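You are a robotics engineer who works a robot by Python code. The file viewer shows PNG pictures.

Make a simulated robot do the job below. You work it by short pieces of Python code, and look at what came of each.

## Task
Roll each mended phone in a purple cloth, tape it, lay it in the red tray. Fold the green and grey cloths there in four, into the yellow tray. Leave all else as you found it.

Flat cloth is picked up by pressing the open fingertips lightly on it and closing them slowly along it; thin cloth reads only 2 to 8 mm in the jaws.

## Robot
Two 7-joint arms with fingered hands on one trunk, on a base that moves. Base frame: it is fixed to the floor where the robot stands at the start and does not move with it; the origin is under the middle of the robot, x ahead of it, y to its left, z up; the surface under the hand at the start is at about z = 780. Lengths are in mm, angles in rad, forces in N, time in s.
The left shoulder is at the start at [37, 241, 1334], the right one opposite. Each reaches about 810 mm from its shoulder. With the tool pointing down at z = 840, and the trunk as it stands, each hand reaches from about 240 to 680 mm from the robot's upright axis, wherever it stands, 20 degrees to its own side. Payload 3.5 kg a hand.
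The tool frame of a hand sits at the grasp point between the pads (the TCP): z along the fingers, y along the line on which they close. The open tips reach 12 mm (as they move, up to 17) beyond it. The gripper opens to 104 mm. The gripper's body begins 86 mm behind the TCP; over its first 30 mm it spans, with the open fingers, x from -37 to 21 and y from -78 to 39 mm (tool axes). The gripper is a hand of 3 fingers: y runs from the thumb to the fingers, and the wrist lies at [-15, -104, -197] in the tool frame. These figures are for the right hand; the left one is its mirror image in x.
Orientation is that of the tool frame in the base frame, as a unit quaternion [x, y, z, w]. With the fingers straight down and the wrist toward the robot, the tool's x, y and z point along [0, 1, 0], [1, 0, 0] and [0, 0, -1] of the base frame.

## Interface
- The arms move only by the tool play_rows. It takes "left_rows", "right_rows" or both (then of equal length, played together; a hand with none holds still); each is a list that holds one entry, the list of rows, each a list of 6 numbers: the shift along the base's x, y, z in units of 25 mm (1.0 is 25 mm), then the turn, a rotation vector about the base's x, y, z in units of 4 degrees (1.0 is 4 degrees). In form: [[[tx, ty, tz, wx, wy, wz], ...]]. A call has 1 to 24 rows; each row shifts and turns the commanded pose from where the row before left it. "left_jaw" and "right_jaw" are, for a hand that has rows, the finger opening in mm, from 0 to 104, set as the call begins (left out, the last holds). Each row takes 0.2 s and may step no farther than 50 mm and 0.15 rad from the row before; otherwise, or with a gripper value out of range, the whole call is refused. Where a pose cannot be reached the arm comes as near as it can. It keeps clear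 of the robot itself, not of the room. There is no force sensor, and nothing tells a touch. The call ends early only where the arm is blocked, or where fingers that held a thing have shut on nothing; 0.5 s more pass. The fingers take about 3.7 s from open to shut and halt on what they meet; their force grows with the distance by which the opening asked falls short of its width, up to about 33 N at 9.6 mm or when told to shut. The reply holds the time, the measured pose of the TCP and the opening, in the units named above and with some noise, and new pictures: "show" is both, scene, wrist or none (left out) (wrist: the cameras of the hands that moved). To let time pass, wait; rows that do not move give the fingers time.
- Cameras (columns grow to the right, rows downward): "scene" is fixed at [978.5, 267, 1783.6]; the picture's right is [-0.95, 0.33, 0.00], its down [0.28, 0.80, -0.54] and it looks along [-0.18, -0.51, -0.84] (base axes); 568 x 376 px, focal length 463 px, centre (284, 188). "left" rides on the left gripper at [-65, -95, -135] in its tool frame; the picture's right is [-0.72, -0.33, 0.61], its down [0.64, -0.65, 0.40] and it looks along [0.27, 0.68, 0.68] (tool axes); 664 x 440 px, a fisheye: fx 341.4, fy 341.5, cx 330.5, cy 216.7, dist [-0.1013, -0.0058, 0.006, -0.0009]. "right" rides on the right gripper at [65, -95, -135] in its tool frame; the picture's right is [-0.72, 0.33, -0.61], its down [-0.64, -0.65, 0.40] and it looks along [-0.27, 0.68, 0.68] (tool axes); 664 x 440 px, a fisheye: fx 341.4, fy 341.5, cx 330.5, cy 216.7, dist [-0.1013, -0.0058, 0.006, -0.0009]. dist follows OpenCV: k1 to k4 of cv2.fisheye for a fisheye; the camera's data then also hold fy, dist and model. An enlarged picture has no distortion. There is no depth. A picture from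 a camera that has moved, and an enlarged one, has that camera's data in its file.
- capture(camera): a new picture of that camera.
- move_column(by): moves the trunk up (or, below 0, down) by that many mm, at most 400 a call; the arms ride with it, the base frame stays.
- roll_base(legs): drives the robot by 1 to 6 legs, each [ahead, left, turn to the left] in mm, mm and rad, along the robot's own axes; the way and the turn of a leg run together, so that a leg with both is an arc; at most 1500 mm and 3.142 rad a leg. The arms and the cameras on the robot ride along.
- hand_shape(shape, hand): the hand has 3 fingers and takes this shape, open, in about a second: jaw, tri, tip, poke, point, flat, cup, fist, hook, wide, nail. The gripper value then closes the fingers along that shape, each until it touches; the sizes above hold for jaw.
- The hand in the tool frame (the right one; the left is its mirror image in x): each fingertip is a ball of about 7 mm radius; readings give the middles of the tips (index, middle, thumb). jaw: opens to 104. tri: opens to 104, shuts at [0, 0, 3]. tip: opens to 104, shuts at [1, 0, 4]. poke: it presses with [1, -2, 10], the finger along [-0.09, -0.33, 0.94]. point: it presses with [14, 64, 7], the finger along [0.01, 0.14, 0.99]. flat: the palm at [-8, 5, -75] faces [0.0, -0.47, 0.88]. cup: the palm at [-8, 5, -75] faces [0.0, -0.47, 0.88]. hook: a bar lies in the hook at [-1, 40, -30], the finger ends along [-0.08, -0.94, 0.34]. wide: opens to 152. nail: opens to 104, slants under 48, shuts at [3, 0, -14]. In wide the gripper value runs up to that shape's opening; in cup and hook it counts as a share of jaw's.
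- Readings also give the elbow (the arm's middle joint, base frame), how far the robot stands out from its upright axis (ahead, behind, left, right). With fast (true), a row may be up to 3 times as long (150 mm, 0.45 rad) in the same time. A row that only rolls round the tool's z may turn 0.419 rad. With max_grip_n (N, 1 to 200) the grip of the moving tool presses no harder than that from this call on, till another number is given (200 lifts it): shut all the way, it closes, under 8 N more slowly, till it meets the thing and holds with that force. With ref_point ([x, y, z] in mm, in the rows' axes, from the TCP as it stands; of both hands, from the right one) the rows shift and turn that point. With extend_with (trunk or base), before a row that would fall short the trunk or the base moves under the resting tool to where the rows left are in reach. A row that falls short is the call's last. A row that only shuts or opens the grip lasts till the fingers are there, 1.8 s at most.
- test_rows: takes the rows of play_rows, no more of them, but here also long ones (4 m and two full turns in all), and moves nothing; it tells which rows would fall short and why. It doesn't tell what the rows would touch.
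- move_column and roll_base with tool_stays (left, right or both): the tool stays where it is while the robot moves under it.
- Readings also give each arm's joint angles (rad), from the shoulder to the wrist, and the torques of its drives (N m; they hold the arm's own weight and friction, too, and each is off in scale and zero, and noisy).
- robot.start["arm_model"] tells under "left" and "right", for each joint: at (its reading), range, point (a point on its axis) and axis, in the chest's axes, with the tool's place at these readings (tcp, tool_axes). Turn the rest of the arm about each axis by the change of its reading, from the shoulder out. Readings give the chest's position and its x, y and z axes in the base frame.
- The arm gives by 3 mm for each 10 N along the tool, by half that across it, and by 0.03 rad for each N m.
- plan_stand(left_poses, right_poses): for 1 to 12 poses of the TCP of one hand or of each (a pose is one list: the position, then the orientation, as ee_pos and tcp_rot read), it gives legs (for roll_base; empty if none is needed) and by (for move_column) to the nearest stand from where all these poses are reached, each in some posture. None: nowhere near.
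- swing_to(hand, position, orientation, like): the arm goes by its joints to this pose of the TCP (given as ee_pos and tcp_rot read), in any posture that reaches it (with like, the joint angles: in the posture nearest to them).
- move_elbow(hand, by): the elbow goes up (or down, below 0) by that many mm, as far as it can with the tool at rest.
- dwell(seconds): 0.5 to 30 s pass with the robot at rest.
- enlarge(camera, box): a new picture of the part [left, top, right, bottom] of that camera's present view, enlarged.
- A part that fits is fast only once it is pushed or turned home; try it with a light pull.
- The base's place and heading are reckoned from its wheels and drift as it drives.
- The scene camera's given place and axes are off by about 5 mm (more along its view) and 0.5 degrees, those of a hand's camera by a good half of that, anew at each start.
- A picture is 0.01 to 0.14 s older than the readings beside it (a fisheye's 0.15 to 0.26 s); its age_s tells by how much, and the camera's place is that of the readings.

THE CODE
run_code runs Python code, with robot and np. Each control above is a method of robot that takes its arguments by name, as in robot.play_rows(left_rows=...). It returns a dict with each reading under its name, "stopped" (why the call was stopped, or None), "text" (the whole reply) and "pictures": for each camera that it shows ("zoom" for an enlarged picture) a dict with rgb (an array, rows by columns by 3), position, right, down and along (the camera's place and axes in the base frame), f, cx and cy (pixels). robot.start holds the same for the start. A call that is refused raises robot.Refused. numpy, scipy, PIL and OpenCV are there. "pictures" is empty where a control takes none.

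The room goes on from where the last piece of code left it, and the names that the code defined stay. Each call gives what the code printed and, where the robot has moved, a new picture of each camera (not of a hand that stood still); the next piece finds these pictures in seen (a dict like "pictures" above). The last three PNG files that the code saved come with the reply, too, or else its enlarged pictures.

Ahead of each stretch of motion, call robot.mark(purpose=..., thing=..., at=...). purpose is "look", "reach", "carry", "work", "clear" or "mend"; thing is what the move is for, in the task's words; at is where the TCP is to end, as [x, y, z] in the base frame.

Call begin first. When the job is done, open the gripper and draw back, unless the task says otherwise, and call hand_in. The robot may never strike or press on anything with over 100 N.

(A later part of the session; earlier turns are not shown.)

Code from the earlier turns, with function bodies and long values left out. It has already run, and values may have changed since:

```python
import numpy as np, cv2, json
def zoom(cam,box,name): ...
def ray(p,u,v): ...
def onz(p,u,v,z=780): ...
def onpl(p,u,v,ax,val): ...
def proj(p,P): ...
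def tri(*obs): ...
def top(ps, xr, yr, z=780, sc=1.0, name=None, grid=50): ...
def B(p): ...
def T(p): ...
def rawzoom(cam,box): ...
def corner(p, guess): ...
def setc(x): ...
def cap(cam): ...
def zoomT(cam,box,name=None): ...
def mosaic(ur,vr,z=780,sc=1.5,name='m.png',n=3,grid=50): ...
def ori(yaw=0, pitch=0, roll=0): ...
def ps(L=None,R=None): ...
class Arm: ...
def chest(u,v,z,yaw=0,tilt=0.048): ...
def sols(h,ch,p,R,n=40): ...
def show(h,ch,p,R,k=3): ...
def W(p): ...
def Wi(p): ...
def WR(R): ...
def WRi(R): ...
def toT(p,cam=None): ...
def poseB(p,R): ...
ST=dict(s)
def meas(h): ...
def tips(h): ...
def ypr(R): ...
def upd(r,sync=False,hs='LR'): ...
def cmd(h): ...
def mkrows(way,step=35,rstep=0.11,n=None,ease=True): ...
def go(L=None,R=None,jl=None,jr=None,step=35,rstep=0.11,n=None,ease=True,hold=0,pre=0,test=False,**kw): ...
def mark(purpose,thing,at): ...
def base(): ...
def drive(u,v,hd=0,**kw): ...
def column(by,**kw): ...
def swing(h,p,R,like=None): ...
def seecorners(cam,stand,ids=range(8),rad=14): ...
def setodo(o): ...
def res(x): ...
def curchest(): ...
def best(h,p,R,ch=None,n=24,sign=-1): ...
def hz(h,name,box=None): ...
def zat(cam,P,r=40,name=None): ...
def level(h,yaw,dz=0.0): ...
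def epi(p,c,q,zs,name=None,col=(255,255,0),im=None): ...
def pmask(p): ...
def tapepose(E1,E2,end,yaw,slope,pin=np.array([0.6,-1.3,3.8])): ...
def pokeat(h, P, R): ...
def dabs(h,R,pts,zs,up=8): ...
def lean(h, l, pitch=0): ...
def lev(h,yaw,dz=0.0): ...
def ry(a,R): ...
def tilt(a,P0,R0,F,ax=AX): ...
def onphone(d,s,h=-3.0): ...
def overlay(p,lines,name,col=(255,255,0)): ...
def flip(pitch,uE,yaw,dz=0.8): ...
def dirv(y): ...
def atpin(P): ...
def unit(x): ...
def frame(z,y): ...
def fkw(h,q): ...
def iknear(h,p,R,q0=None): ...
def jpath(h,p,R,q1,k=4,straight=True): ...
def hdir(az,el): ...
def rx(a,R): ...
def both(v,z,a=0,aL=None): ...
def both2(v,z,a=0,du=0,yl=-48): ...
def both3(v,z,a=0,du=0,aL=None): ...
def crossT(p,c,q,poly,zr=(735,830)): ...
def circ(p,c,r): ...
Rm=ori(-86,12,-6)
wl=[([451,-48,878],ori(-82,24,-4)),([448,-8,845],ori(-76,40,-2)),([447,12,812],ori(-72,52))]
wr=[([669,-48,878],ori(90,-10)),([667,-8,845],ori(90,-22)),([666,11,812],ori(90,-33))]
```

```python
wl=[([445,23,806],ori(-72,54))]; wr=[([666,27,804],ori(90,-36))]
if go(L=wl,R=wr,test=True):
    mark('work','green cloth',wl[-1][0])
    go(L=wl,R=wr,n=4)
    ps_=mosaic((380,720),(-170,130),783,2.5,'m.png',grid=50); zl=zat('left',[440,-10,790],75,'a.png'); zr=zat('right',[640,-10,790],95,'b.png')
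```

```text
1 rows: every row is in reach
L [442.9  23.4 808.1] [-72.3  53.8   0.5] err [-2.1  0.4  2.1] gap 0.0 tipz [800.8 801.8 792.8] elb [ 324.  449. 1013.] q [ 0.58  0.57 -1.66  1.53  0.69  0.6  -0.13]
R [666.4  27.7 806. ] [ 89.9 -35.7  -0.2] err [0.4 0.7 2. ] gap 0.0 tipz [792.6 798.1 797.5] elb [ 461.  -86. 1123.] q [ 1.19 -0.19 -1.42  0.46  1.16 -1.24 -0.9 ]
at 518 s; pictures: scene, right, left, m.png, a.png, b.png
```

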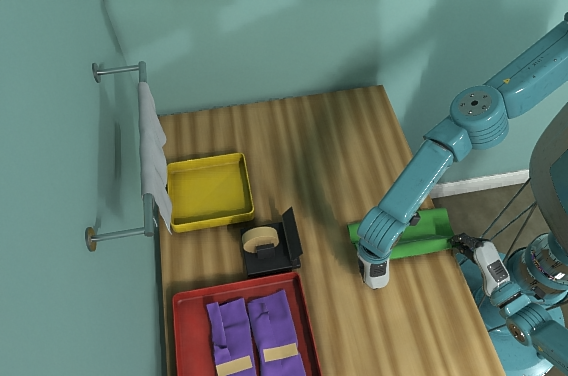

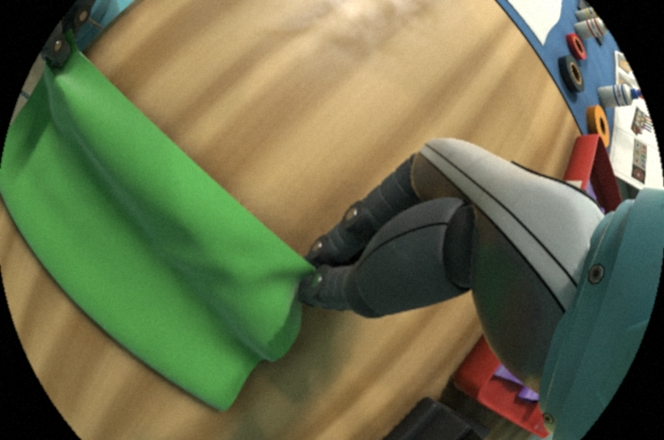

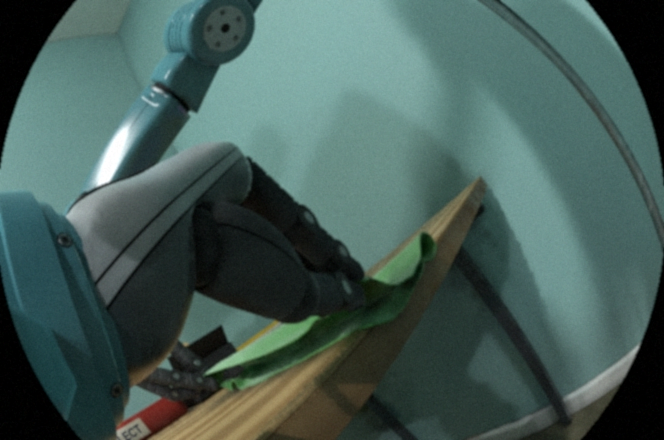

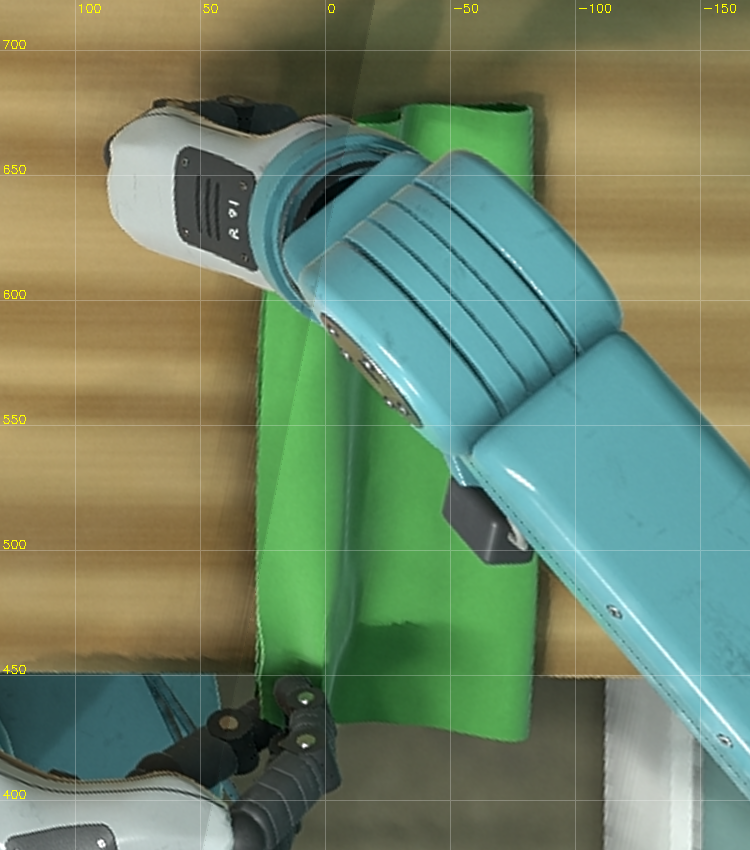

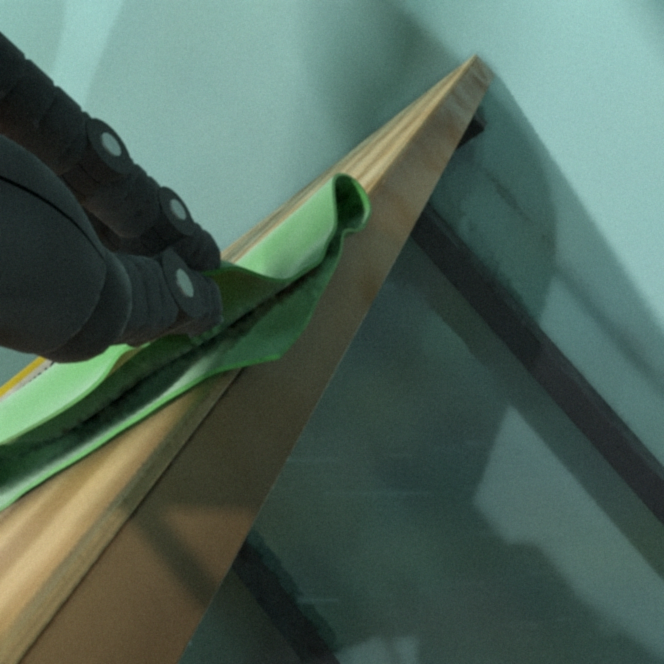

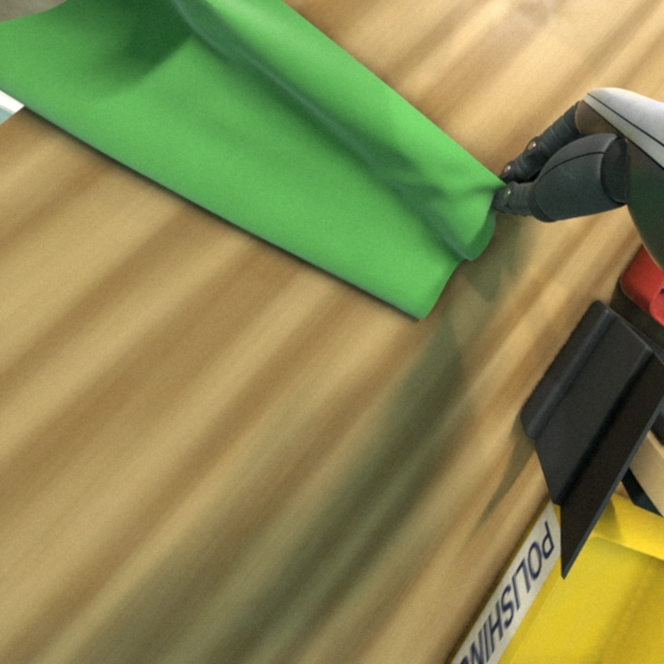

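```python
wl=[([439,36,806],ori(-72,56)),([430,58,806],ori(-70,57)),([422,72,806],ori(-68,58))]
wr=[([668,40,808],ori(90,-33)),([668,56,822],ori(90,-24)),([655,60,860],ori(86,-10))]
if go(L=wl,R=wr,test=True):
    mark('clear','green cloth',wr[-1][0])
    go(L=wl,R=wr,jl=24,jr=26,pre=4,step=12,rstep=.08)
    ps_=mosaic((380,720),(-170,130),783,2.5,'m.png',grid=50); zl=zat('left',[440,-10,790],75,'a.png'); zr=zat('right',[600,-10,790],130,'b.png')
```

```text
6 rows: every row is in reach
L [420.7  72.2 808.7] [-67.8  57.9   0.1] err [-1.3  0.2  2.7] gap 24.6 tipz [815.9 815.5 782.6] elb [ 293.  479. 1017.] q [ 0.48  0.68 -1.64  1.56  0.67  0.77 -0.18]
R [655.4  61.1 862.3] [86.1 -9.9  0.1] err [0.4 1.1 2.3] gap 26.4 tipz [847.6 847.4 856.1] elb [ 468. -202. 1115.] q [ 1.17  0.2  -1.32  1.1   1.38 -1.1  -0.72]
at 522 s; pictures: scene, right, left, m.png, a.png, b.png
```

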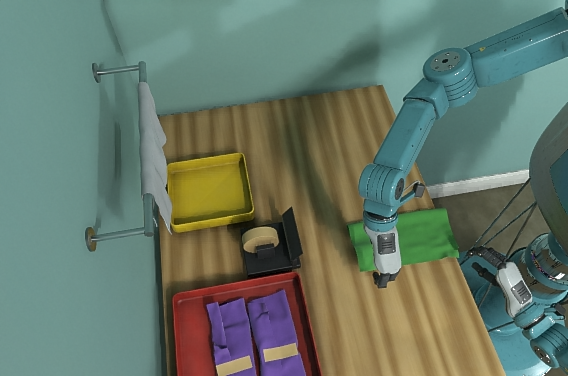

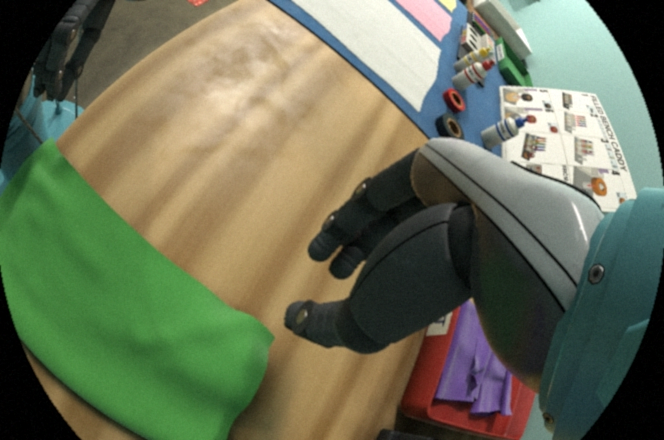

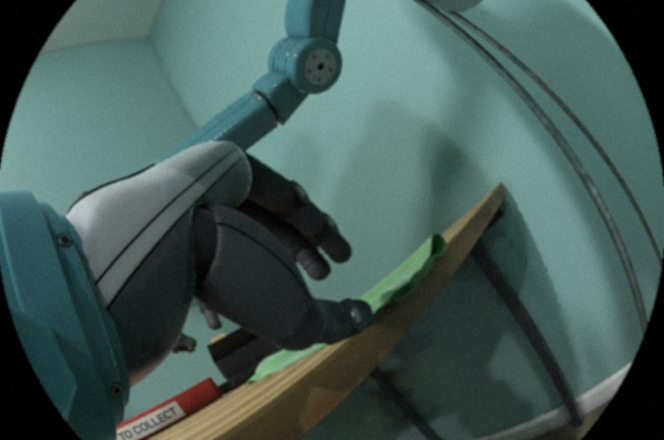

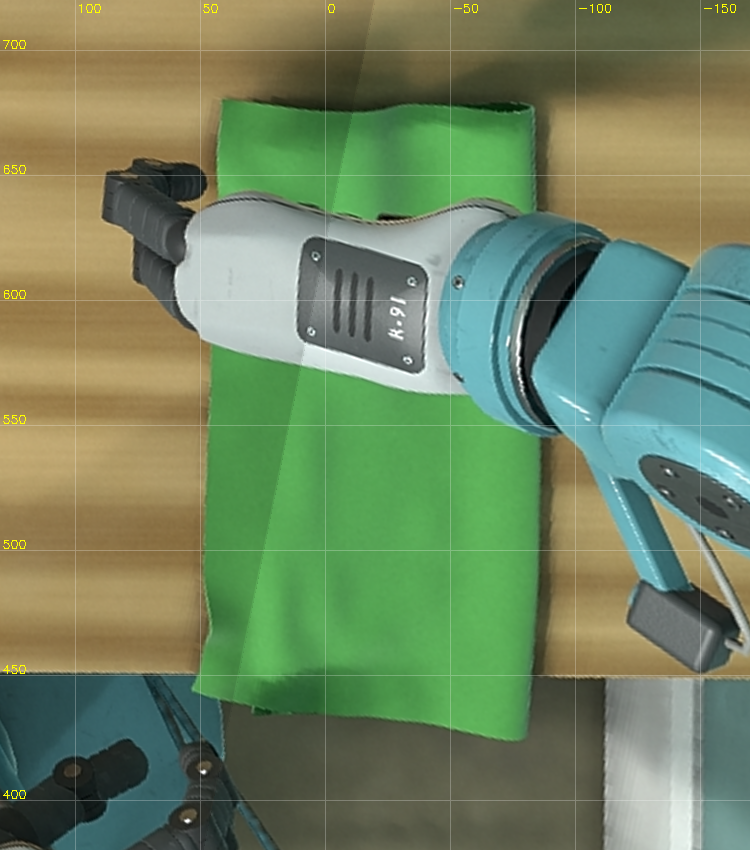

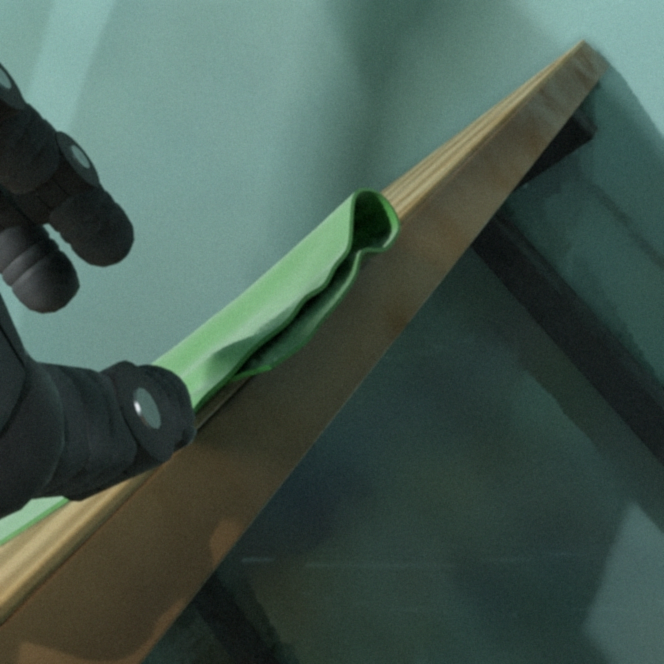

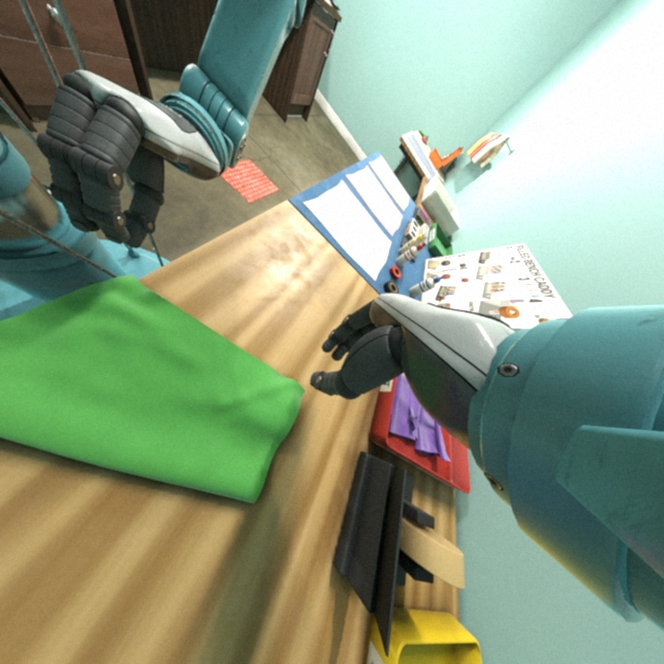

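```python
Rs=ori(0,0.6)
w=[([610,0,850],ori(45,-5)),([558,-56,812],Rs)]
if go(R=w+[([558,-56,792],Rs),([558,-78,792],Rs)],test=True):
    mark('work','green cloth',[558,-78,793])
    go(R=w,jr=104,step=16,rstep=.11)
    print(tips('R').round(1)); print(ST['right_fingertips'])
    zr=zat('right',[540,-50,790],90,'b.png'); zl=zat('left',[500,-60,790],80,'a.png')
```

```text
17 rows: every row is in reach
R [558.3 -54.6 814.2] [-0.1  0.8  0.1] err [0.3 1.4 2.2] gap 95.7 tipz [804.6 804.  805. ] elb [ 332. -322. 1026.] q [ 0.58  0.62 -1.19  2.    0.05 -1.36  1.25]
[[616.9 -49.  811.6]
 [617.4 -65.9 811. ]
 [499.6 -54.5 812. ]]
[[5.7, 58.6, 3.4], [-11.2, 59.1, 4.0], [0.1, -58.7, 1.4]]
at 526 s; pictures: scene, right, b.png, a.png
```

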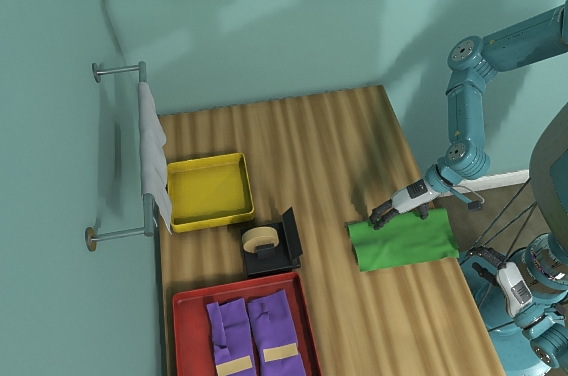

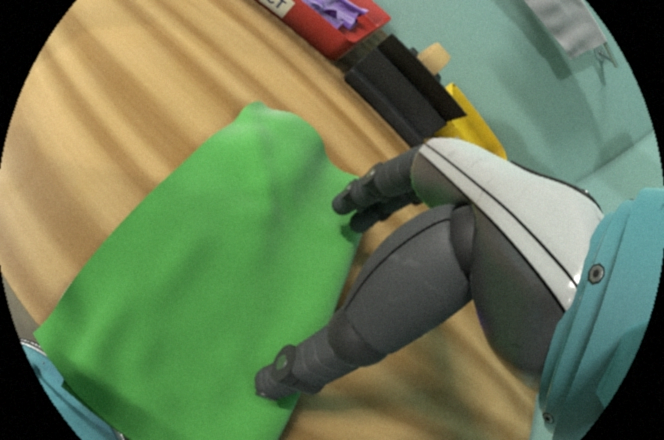

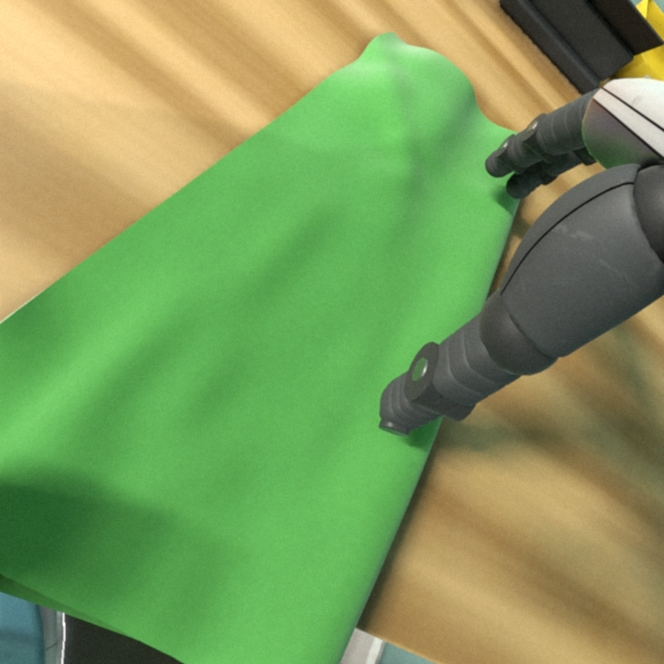

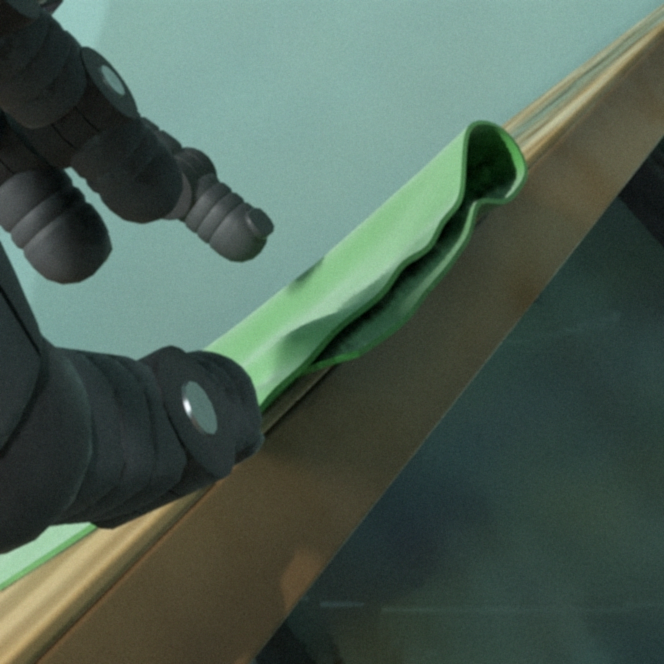

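```python
Rs=ori(0,0.5)
go(R=[([558,-58,794.5],Rs)],n=3)
go(R=[([558,-78,794.5],Rs)],n=5)
ps_=mosaic((380,720),(-170,130),783,2.5,'m.png',grid=50); zr=zat('right',[540,-30,790],110,'b.png'); zl=zat('left',[500,-60,790],80,'a.png')
```

```text
R [558.3 -56.8 796.7] [ 0.   0.7 -0. ] err [0.3 1.2 2.2] gap 95.7 tipz [787.  786.5 787.5] elb [ 327. -321. 1022.] q [ 0.56  0.61 -1.2   1.95  0.03 -1.31  1.26]
R [558.4 -76.8 796.6] [0.  0.7 0.1] err [0.4 1.2 2.1] gap 95.7 tipz [787.  786.3 787.5] elb [ 320. -337. 1030.] q [ 0.55  0.67 -1.18  1.97  0.04 -1.27  1.25]
Traceback (most recent call last):
  File "code212", line 4, in <module>
    ps_=mosaic((380,720),(-170,130),783,2.5,'m.png',grid=50); zr=zat('right',[540,-30,790],110,'b.png'); zl=zat('left',[500,-60,790],80,'a.png')
                                                                 ~~~^^^^^^^^^^^^^^^^^^^^^^^^^^^^^^^^^^^
  File "code33", line 6, in zat
    return zoomT(cam,[x0,y0,x0+2*hx,y0+2*h],name)
  File "code7", line 20, in zoomT
    p=toT(rawzoom(cam,box),cam)
          ~~~~~~~^^^^^^^^^
  File "code6", line 16, in rawzoom
    def rawzoom(cam,box): return robot.enlarge(camera=cam,box=[int(round(b)) for b in box])['pictures']['zoom']
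                                 ~~~~~~~~~~~~~^^^^^^^^^^^^^^^^^^^^^^^^^^^^^^^^^^^^^^^^^^^^^
Refused: -33 is not a number from 0 to 440
at 531 s; pictures: scene, right, m.png
```

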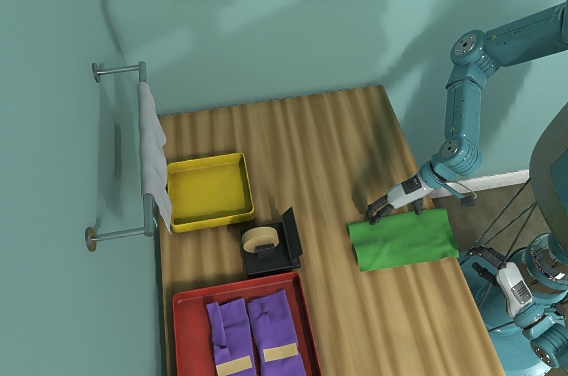

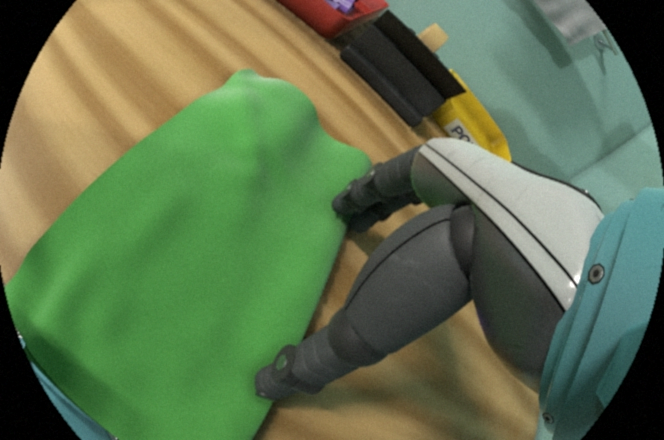

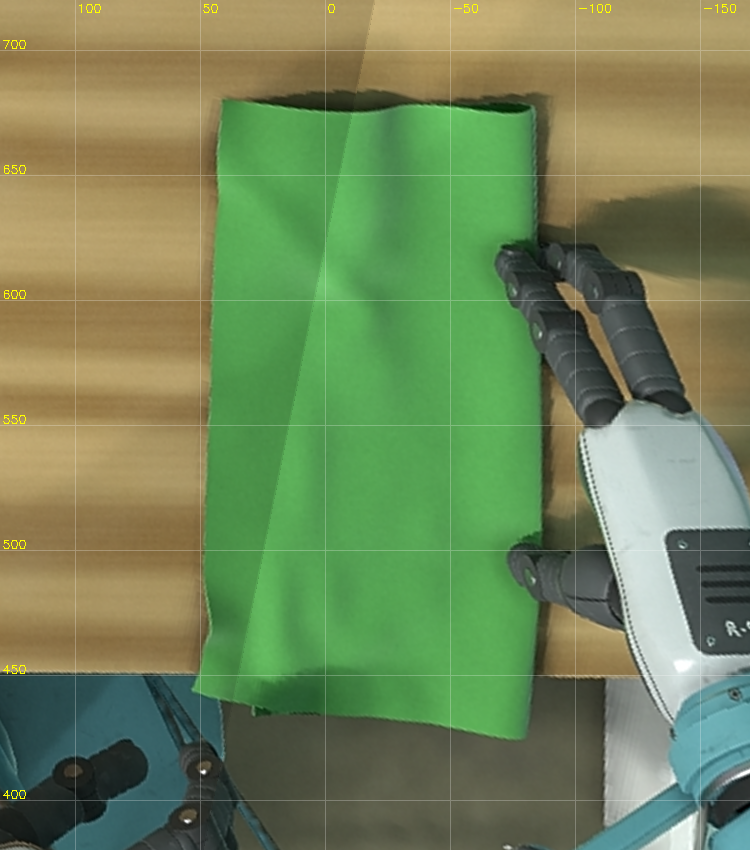

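```python
mark('mend','green cloth',[558,-70,792])
go(R=[([558,-72,806],Rs),([558,-50,804],Rs),([558,-48,790.6],Rs)],step=12)
go(R=[([558,-68,790.6],Rs)],n=5)
ps_=mosaic((380,720),(-170,130),783,2.5,'m.png',grid=50); zl=zat('left',[500,-60,790],80,'a.png')
```

```text
R [558.2 -46.9 793.2] [ 0.   0.7 -0. ] err [0.2 1.1 2.6] gap 95.7 tipz [783.5 783.  784. ] elb [ 330. -313. 1018.] q [ 0.56  0.58 -1.22  1.92  0.02 -1.32  1.27]
R [558.3 -66.9 793.1] [0.  0.8 0.1] err [0.3 1.1 2.5] gap 95.7 tipz [783.5 782.9 783.9] elb [ 323. -329. 1025.] q [ 0.55  0.64 -1.2   1.95  0.03 -1.28  1.26]
at 535 s; pictures: scene, right, m.png, a.png
```

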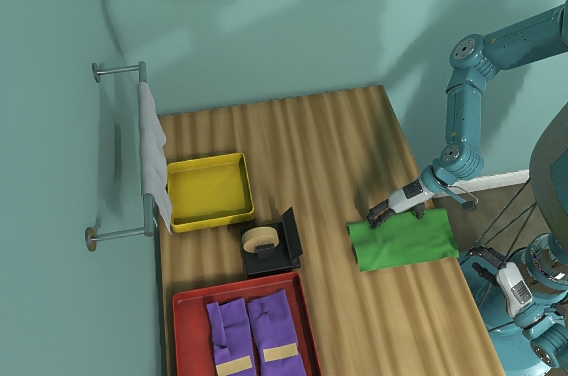

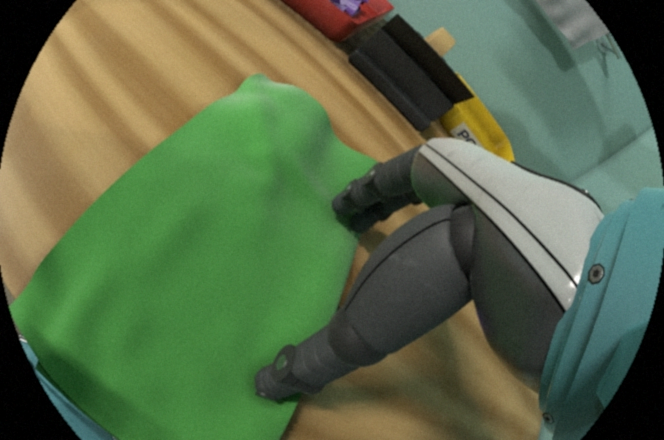

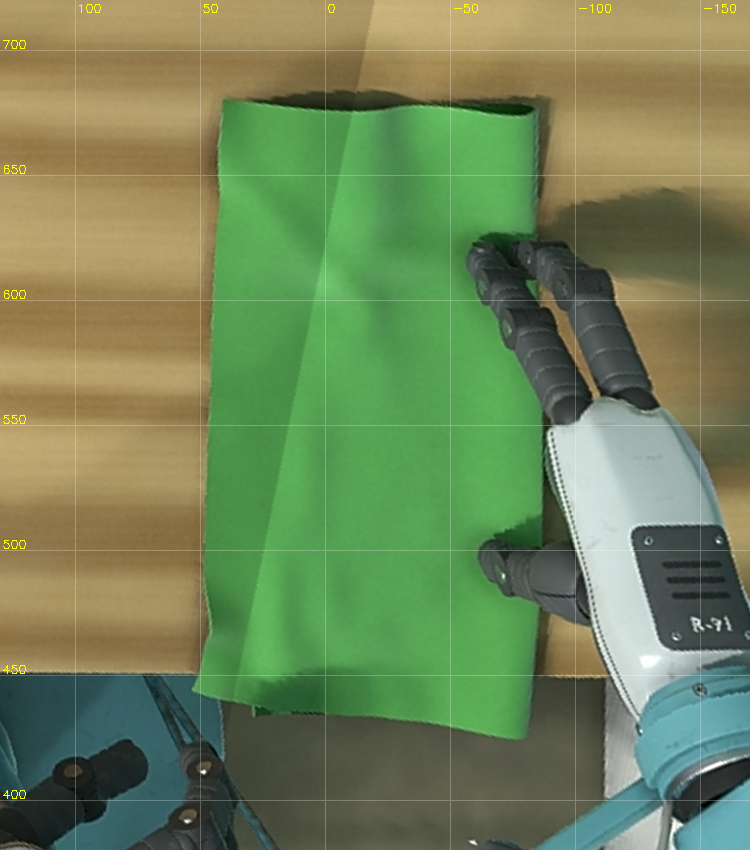

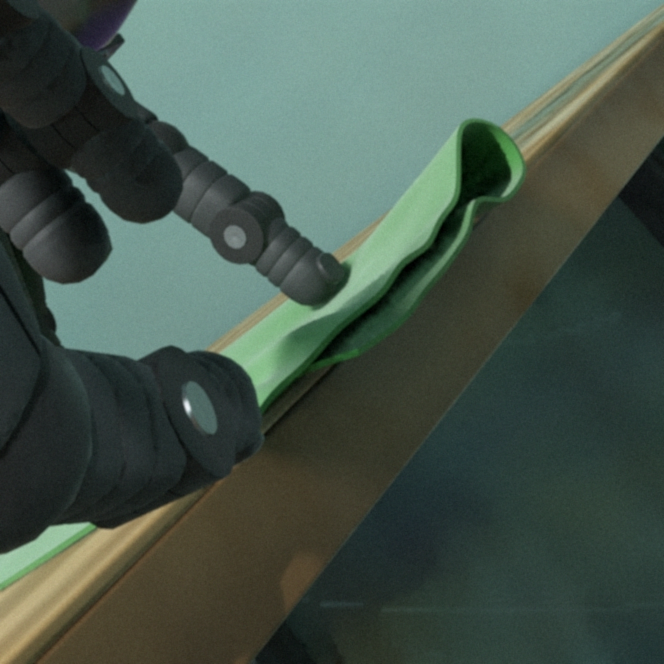

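```python
go(R=[([558,-68,788.8],Rs)],n=1,hold=1)
go(R=[([558,-84,788.8],Rs)],n=5)
ps_=mosaic((380,720),(-170,130),783,2.5,'m.png',grid=50); zl=zat('left',[500,-60,790],80,'a.png')
```

```text
R [558.4 -66.9 791.7] [ 0.   0.9 -0. ] err [0.4 1.1 2.9] gap 95.7 tipz [782.2 781.6 783. ] elb [ 323. -328. 1025.] q [ 0.55  0.64 -1.2   1.94  0.03 -1.28  1.26]
R [557.5 -83.1 791.8] [0.  0.8 0.1] err [-0.5  0.9  3. ] gap 95.7 tipz [782.2 781.6 783.2] elb [ 318. -341. 1031.] q [ 0.54  0.69 -1.18  1.96  0.04 -1.25  1.26]
at 539 s; pictures: scene, right, m.png, a.png
```

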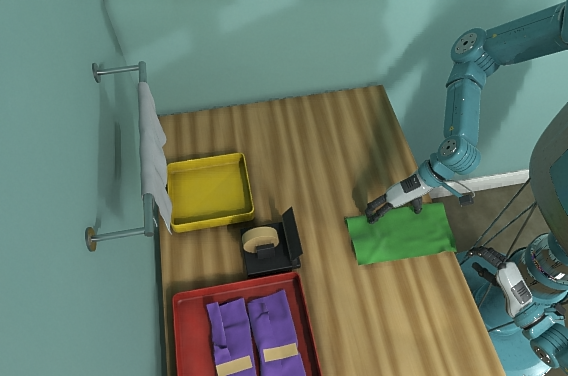

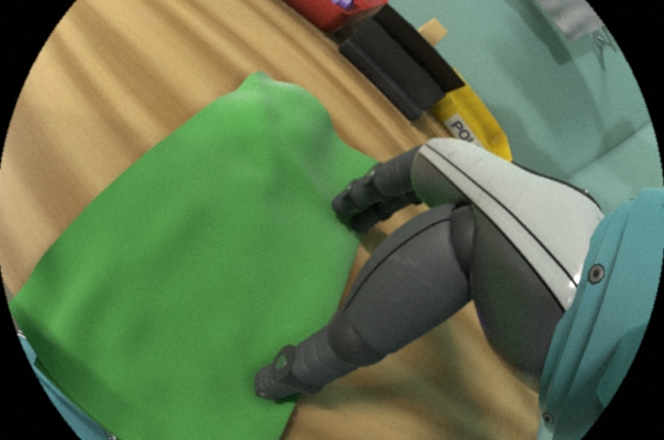

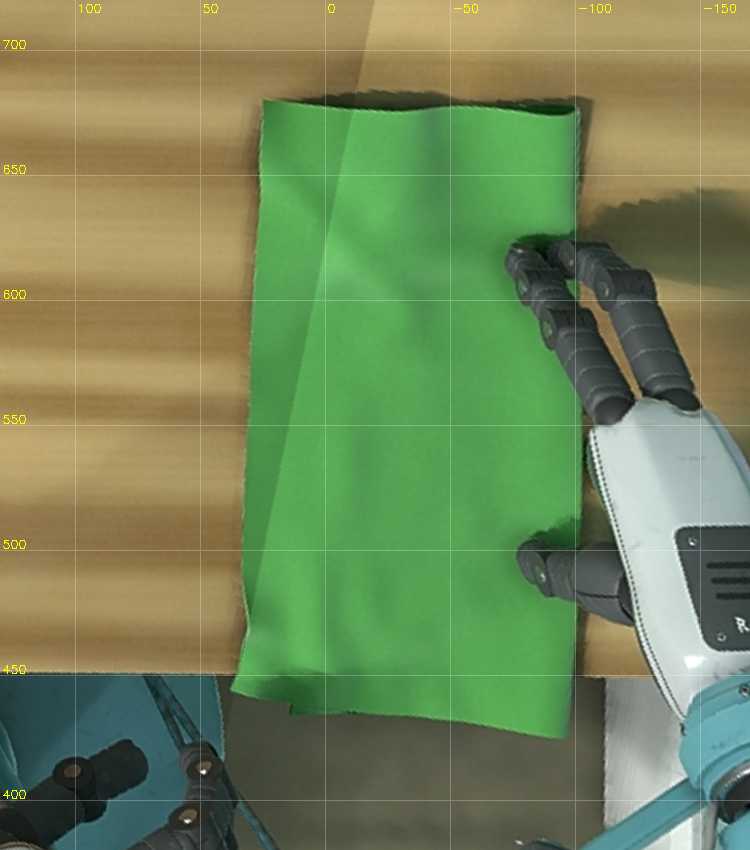

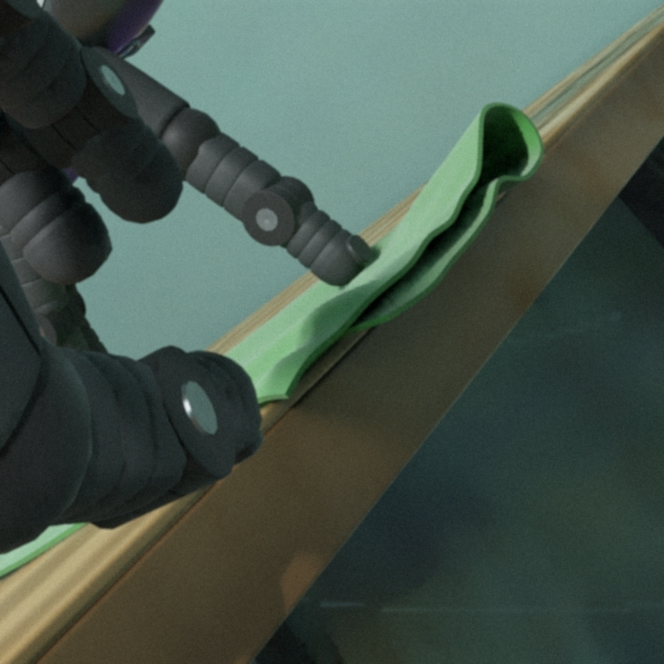

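```python
mark('work','green cloth',[554,-84,792])
go(R=[([554.5,-84,788.8],ori(2,0.5))],n=3)
mark('reach','green cloth',[470,-130,850])
go(R=[([553,-85,812],ori(2,0.5)),([500,-125,850],ori(30,15))],step=22,jr=60)
ps_=mosaic((380,720),(-170,130),783,2.5,'m.png',grid=50)
```

```text
R [554.9 -82.5 791.6] [ 1.7  0.9 -0. ] err [0.4 1.5 2.8] gap 95.7 tipz [782.1 781.5 782.9] elb [ 316. -344. 1032.] q [ 0.54  0.7  -1.19  1.97  0.04 -1.23  1.24]
R [ 499.8 -123.7  852.6] [29.9 15.   0. ] err [-0.2  1.3  2.6] gap 59.4 tipz [850.9 850.6 833. ] elb [ 252. -439. 1124.] q [ 0.41  1.19 -1.2   2.27 -0.18 -0.64  1.18]
at 542 s; pictures: scene, right, m.png
```

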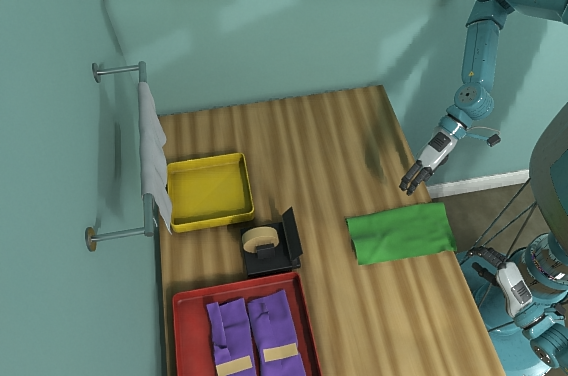

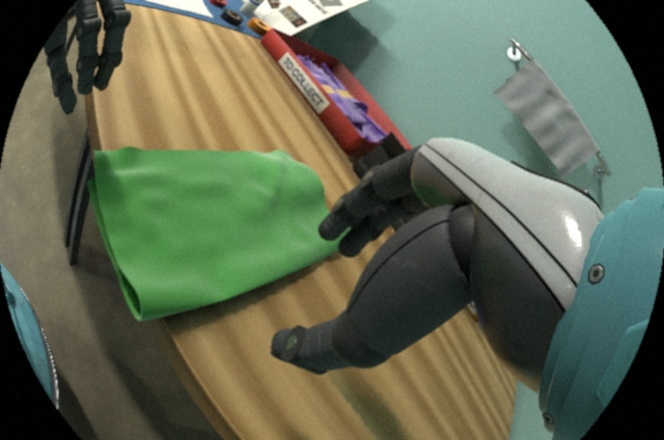

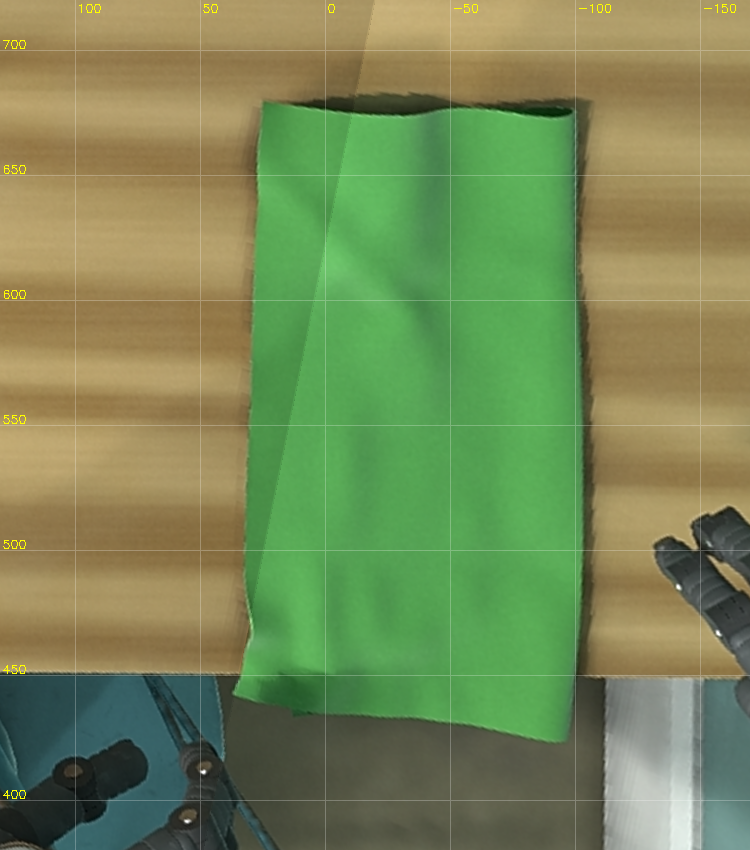

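```python
zr=zoomT('right',[60,120,260,340],'b.png'); zs=zat('scene',[440,-30,785],62,'c.png'); zl=zat('left',[435,-20,785],60,'a.png')
RL=ori(-60,58); RR=ori(60,58)
def foldway(pL,pR,RL,RR):
    W_=[(0,0,0),(-8,35,15),(-22,90,35),(-32,130,48),(-36,105,52),(10,100,65),(65,70,82),(105,22,98)]
    return [(pL+[a,0,b],ry(c,RL)) for a,b,c in W_],[(pR+[a,0,b],ry(c,RR)) for a,b,c in W_]
wl,wr=foldway(np.array([443,0,793.]),np.array([440,-82,793.]),RL,RR)
go(L=[([420,35,793],RL)]+wl,R=[([415,-120,793],RR)]+wr,test=True)
```

```text
27 rows: left hand would fall short: row 9, 10 (row 9: the arm would meet the robot's body; short by 26.0 mm and 0.14 rad; another posture of the arm reaches the last pose; with extend_with the robot looks for a place from which the rows are in reach)
at 542 s; pictures: scene, b.png, c.png, a.png
```

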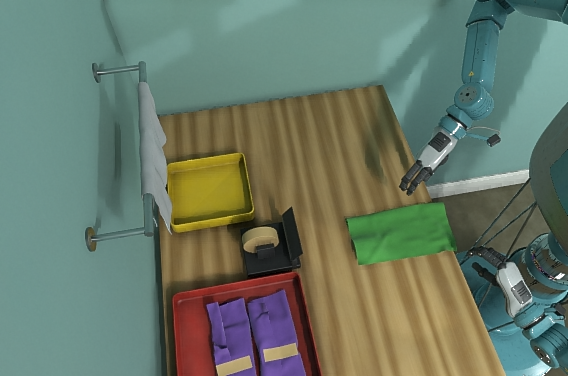

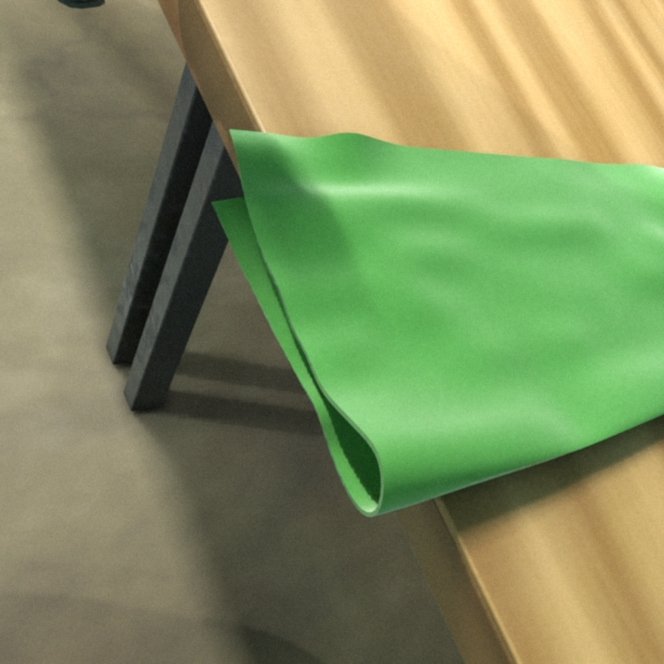

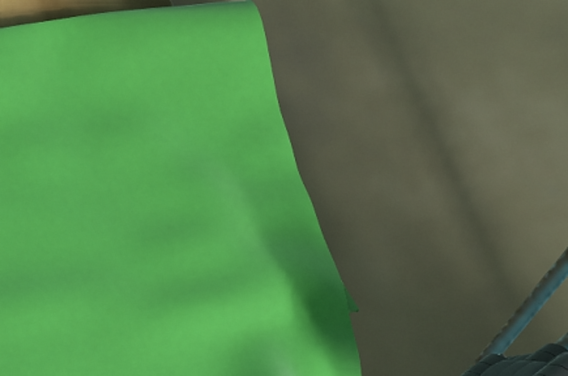

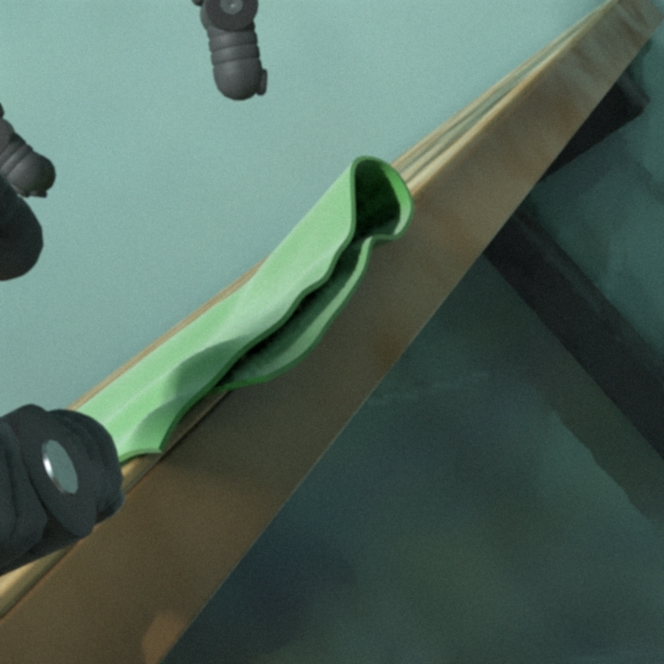

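```python
print('top',tri((zr,230,130),(zl,162,453))); print('low',tri((zr,213,203),(zl,265,381),(zs,358,310))); print('loop',tri((zr,376,511),(zl,410,205)))
def foldway(pL,pR,RL,RR,W_):
    return [(pL+[a,0,b],ry(c,RL)) for a,b,c in W_],[(pR+[a,0,b],ry(c,RR)) for a,b,c in W_]
for RL,W_ in [(ori(-60,58),[(0,0,0),(0,35,18),(-4,90,40),(-10,135,55),(-20,105,55),(10,100,65),(65,70,82),(105,22,98)]),
              (ori(-70,58),[(0,0,0),(-8,35,15),(-22,90,35),(-32,130,48),(-36,105,52),(10,100,65),(65,70,82),(105,22,98)]),
              (ori(-60,58),[(0,0,0),(-5,35,25),(-15,90,55),(-25,130,68),(-30,105,65),(10,100,75),(65,70,85),(105,22,98)])]:
    wl,wr=foldway(np.array([443,0,793.]),np.array([440,-82,793.]),RL,RR,W_)
    go(L=[([420,35,793],RL)]+wl,R=[([415,-120,793],RR)]+wr,test=True)
```

```text
top (array([440.9,  35.2, 778.9]), [0.1, 0.1])
low (array([430.6,  10.1, 776.2]), [0.3, 0.4, 0.2])
loop (array([432.3, -91.8, 780.2]), [0.4, 0.4])
28 rows: every row is in reach
27 rows: every row is in reach
29 rows: every row is in reach
at 542 s; pictures: scene
```

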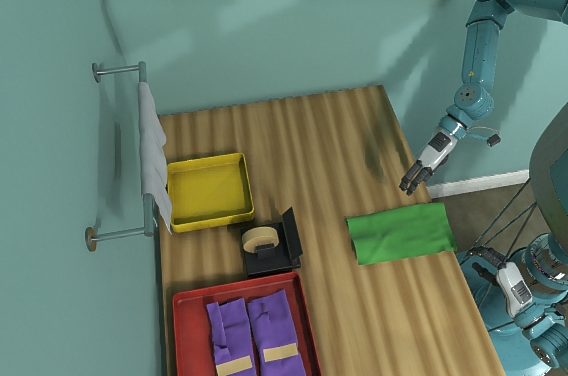

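```python
RL=ori(-65,58); RR=ori(60,58)
def thumbpose(h,t,R,gap):
    off=meas(h)[0]-cmd(h)[0]
    return np.array(t,float)+(gap/2+7.5)*R[:,1]-3*R[:,2]-off
pL=thumbpose('L',[438,-2,765],RL,28); pR=thumbpose('R',[438,-80,764],RR,34)
wl=[([416,58,796],RL),(pL-26*hdir(-45,0)+[0,0,0],RL),(pL-12*hdir(-45,0),RL)]
wr=[([440,-135,835],ori(50,40)),(pR-36*hdir(40,0)+[0,0,8],RR),(pR-14*hdir(40,0),RR)]
if go(L=wl,R=wr,test=True):
    mark('reach','green cloth',pR)
    go(L=wl,R=wr,jl=28,jr=34,step=22,rstep=.1)
    print(tips('L').round(1),tips('R').round(1))
    zl=zat('left',[438,-10,780],50,'a.png'); zr=zat('right',[438,-75,780],50,'b.png'); zs=zat('scene',[440,-40,785],70,'c.png')
```

```text
11 rows: every row is in reach
L [433.   -1.2 784.2] [-65.   58.    0.1] err [-1.5  0.6  2.1] gap 28.2 tipz [792.9 793.  756.8] elb [292. 412. 981.] q [ 0.43  0.44 -1.58  1.36  0.72  0.72 -0.26]
R [432.5 -79.8 786.4] [60.2 58.3 -0.2] err [-0.2  1.5  2.6] gap 33.0 tipz [797.7 797.6 756.4] elb [ 297. -383. 1059.] q [ 0.61  0.87 -1.93  1.39 -2.31 -1.2   2.99]
[[433.2 -17.7 799.9]
 [449.1  -9.1 800. ]
 [428.7   6.5 763.8]] [[435.3 -63.4 804.7]
 [449.7 -71.  804.6]
 [427.4 -88.6 763.4]]
at 545 s; pictures: scene, right, left, a.png, b.png, c.png
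```

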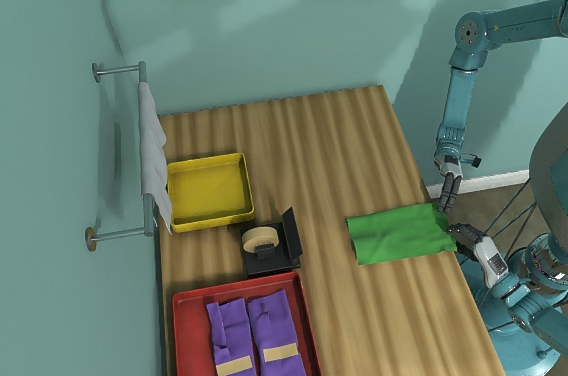

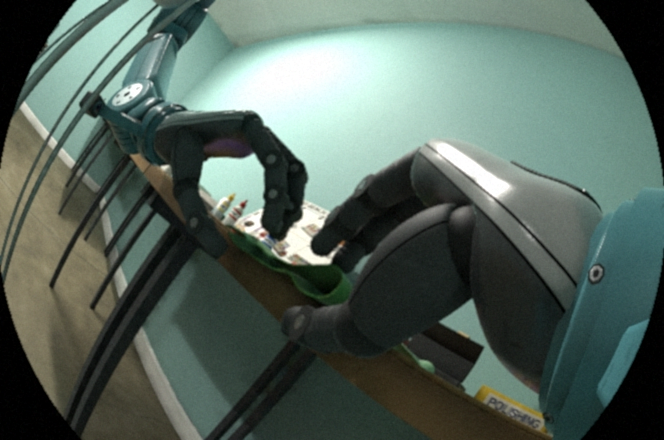

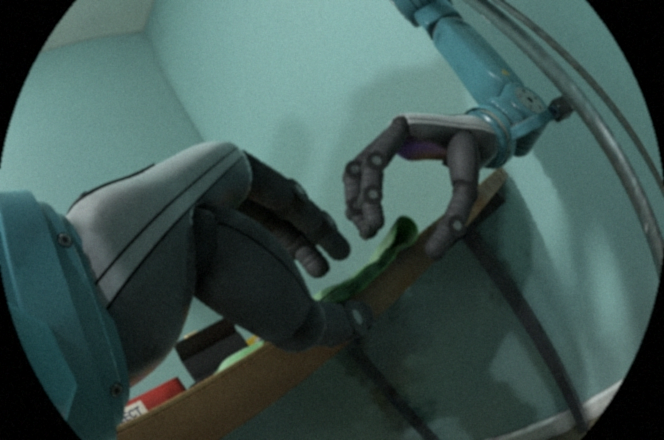

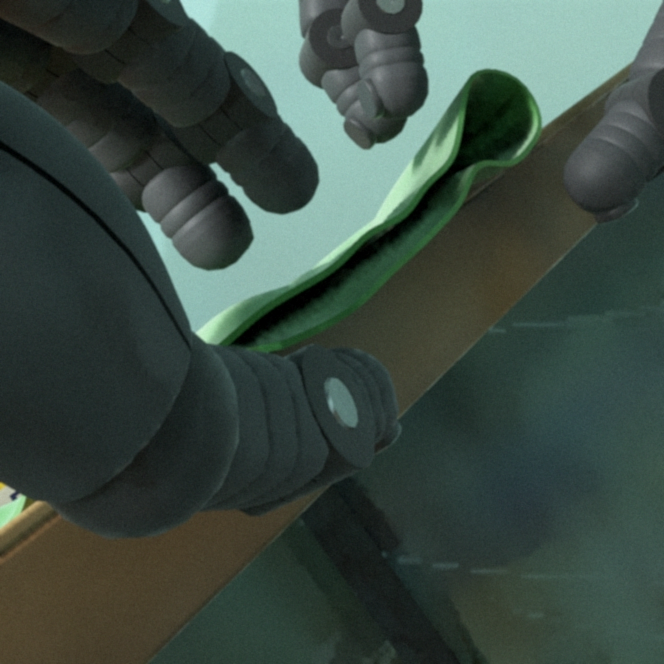

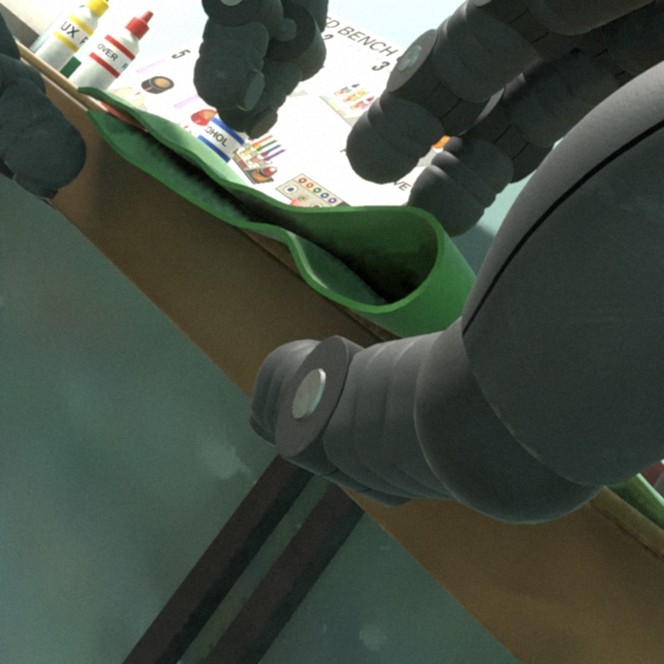

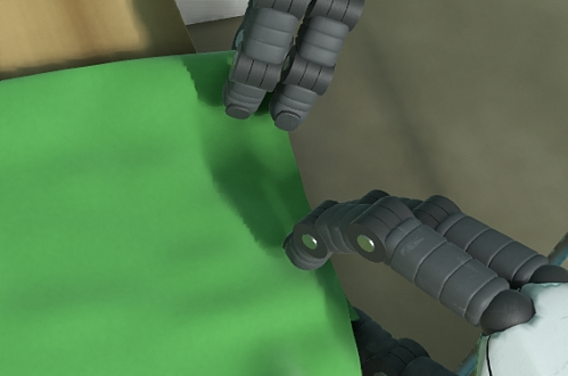

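```python
def closedpose(h,t,R):
    off=meas(h)[0]-cmd(h)[0]
    return np.array(t,float)+4.4*R[:,1]-4*R[:,2]-off
cL=closedpose('L',[446,-4,791],RL); cR=closedpose('R',[445,-81,791],RR)
W2=[(-6,35,15),(-18,90,38),(-28,132,52),(-34,106,55),(10,100,66),(62,72,82),(102,22,98)]
wl,wr=foldway(cL,cR,RL,RR,W2)
ok=go(L=[(pL,RL),(cL,RL)]+wl,R=[(pR,RR),(cR,RR)]+wr,test=True)
if ok:
    go(L=[(pL+[0,0,2],RL)],R=[(pR+[0,0,2],RR)],n=2)
    go(L=[(np.r_[pL[0],(pL[1]+cL[1])/2,cL[2]+1],RL),(cL,RL)],R=[(np.r_[pR[0],(pR[1]+cR[1])/2,cR[2]+1],RR),(cR,RR)],n=5,jl=0,jr=0,hold=3,max_grip_n=15)
    print(tips('L').round(1),tips('R').round(1))
    zl=zat('left',[438,-10,790],50,'a.png'); zr=zat('right',[438,-75,790],50,'b.png'); zs=zat('scene',[440,-35,785],75,'c.png')
```

```text
19 rows: right hand would fall short: row 5, 6, 7, 8, 9, 10, 11, 12, 13, 14, 15, 16, 17, 18, 19 (row 5: joint 3, 7 at its end (1 is at the shoulder); short by 7.0 mm and 0.052 rad; another posture of the arm reaches the last pose; with extend_with the robot looks for a place from which the rows are in reach)
at 545 s; pictures: scene
```

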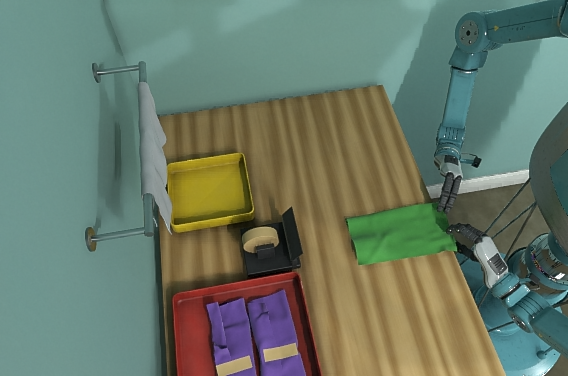

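```python
r=robot.move_elbow(hand='right',by=-85); upd(r,False,'R')
ok=go(L=[(pL,RL),(cL,RL)]+wl,R=[(pR,RR),(cR,RR)]+wr,test=True)
```

```text
R [432.4 -80.  786.4] [60.2 58.3 -0.2] err [-0.4  1.3  2.6] gap 33.0 tipz [797.7 797.6 756.4] elb [ 297. -384. 1059.] q [ 0.61  0.87 -1.93  1.39 -2.31 -1.2   2.99]
19 rows: right hand would fall short: row 5, 6, 7, 8, 9, 10, 11, 12, 13, 14, 15, 16, 17, 18, 19 (row 5: joint 3, 7 at its end (1 is at the shoulder); short by 7.0 mm and 0.052 rad; another posture of the arm reaches the last pose; with extend_with the robot looks for a place from which the rows are in reach)
at 545 s; pictures: scene
```

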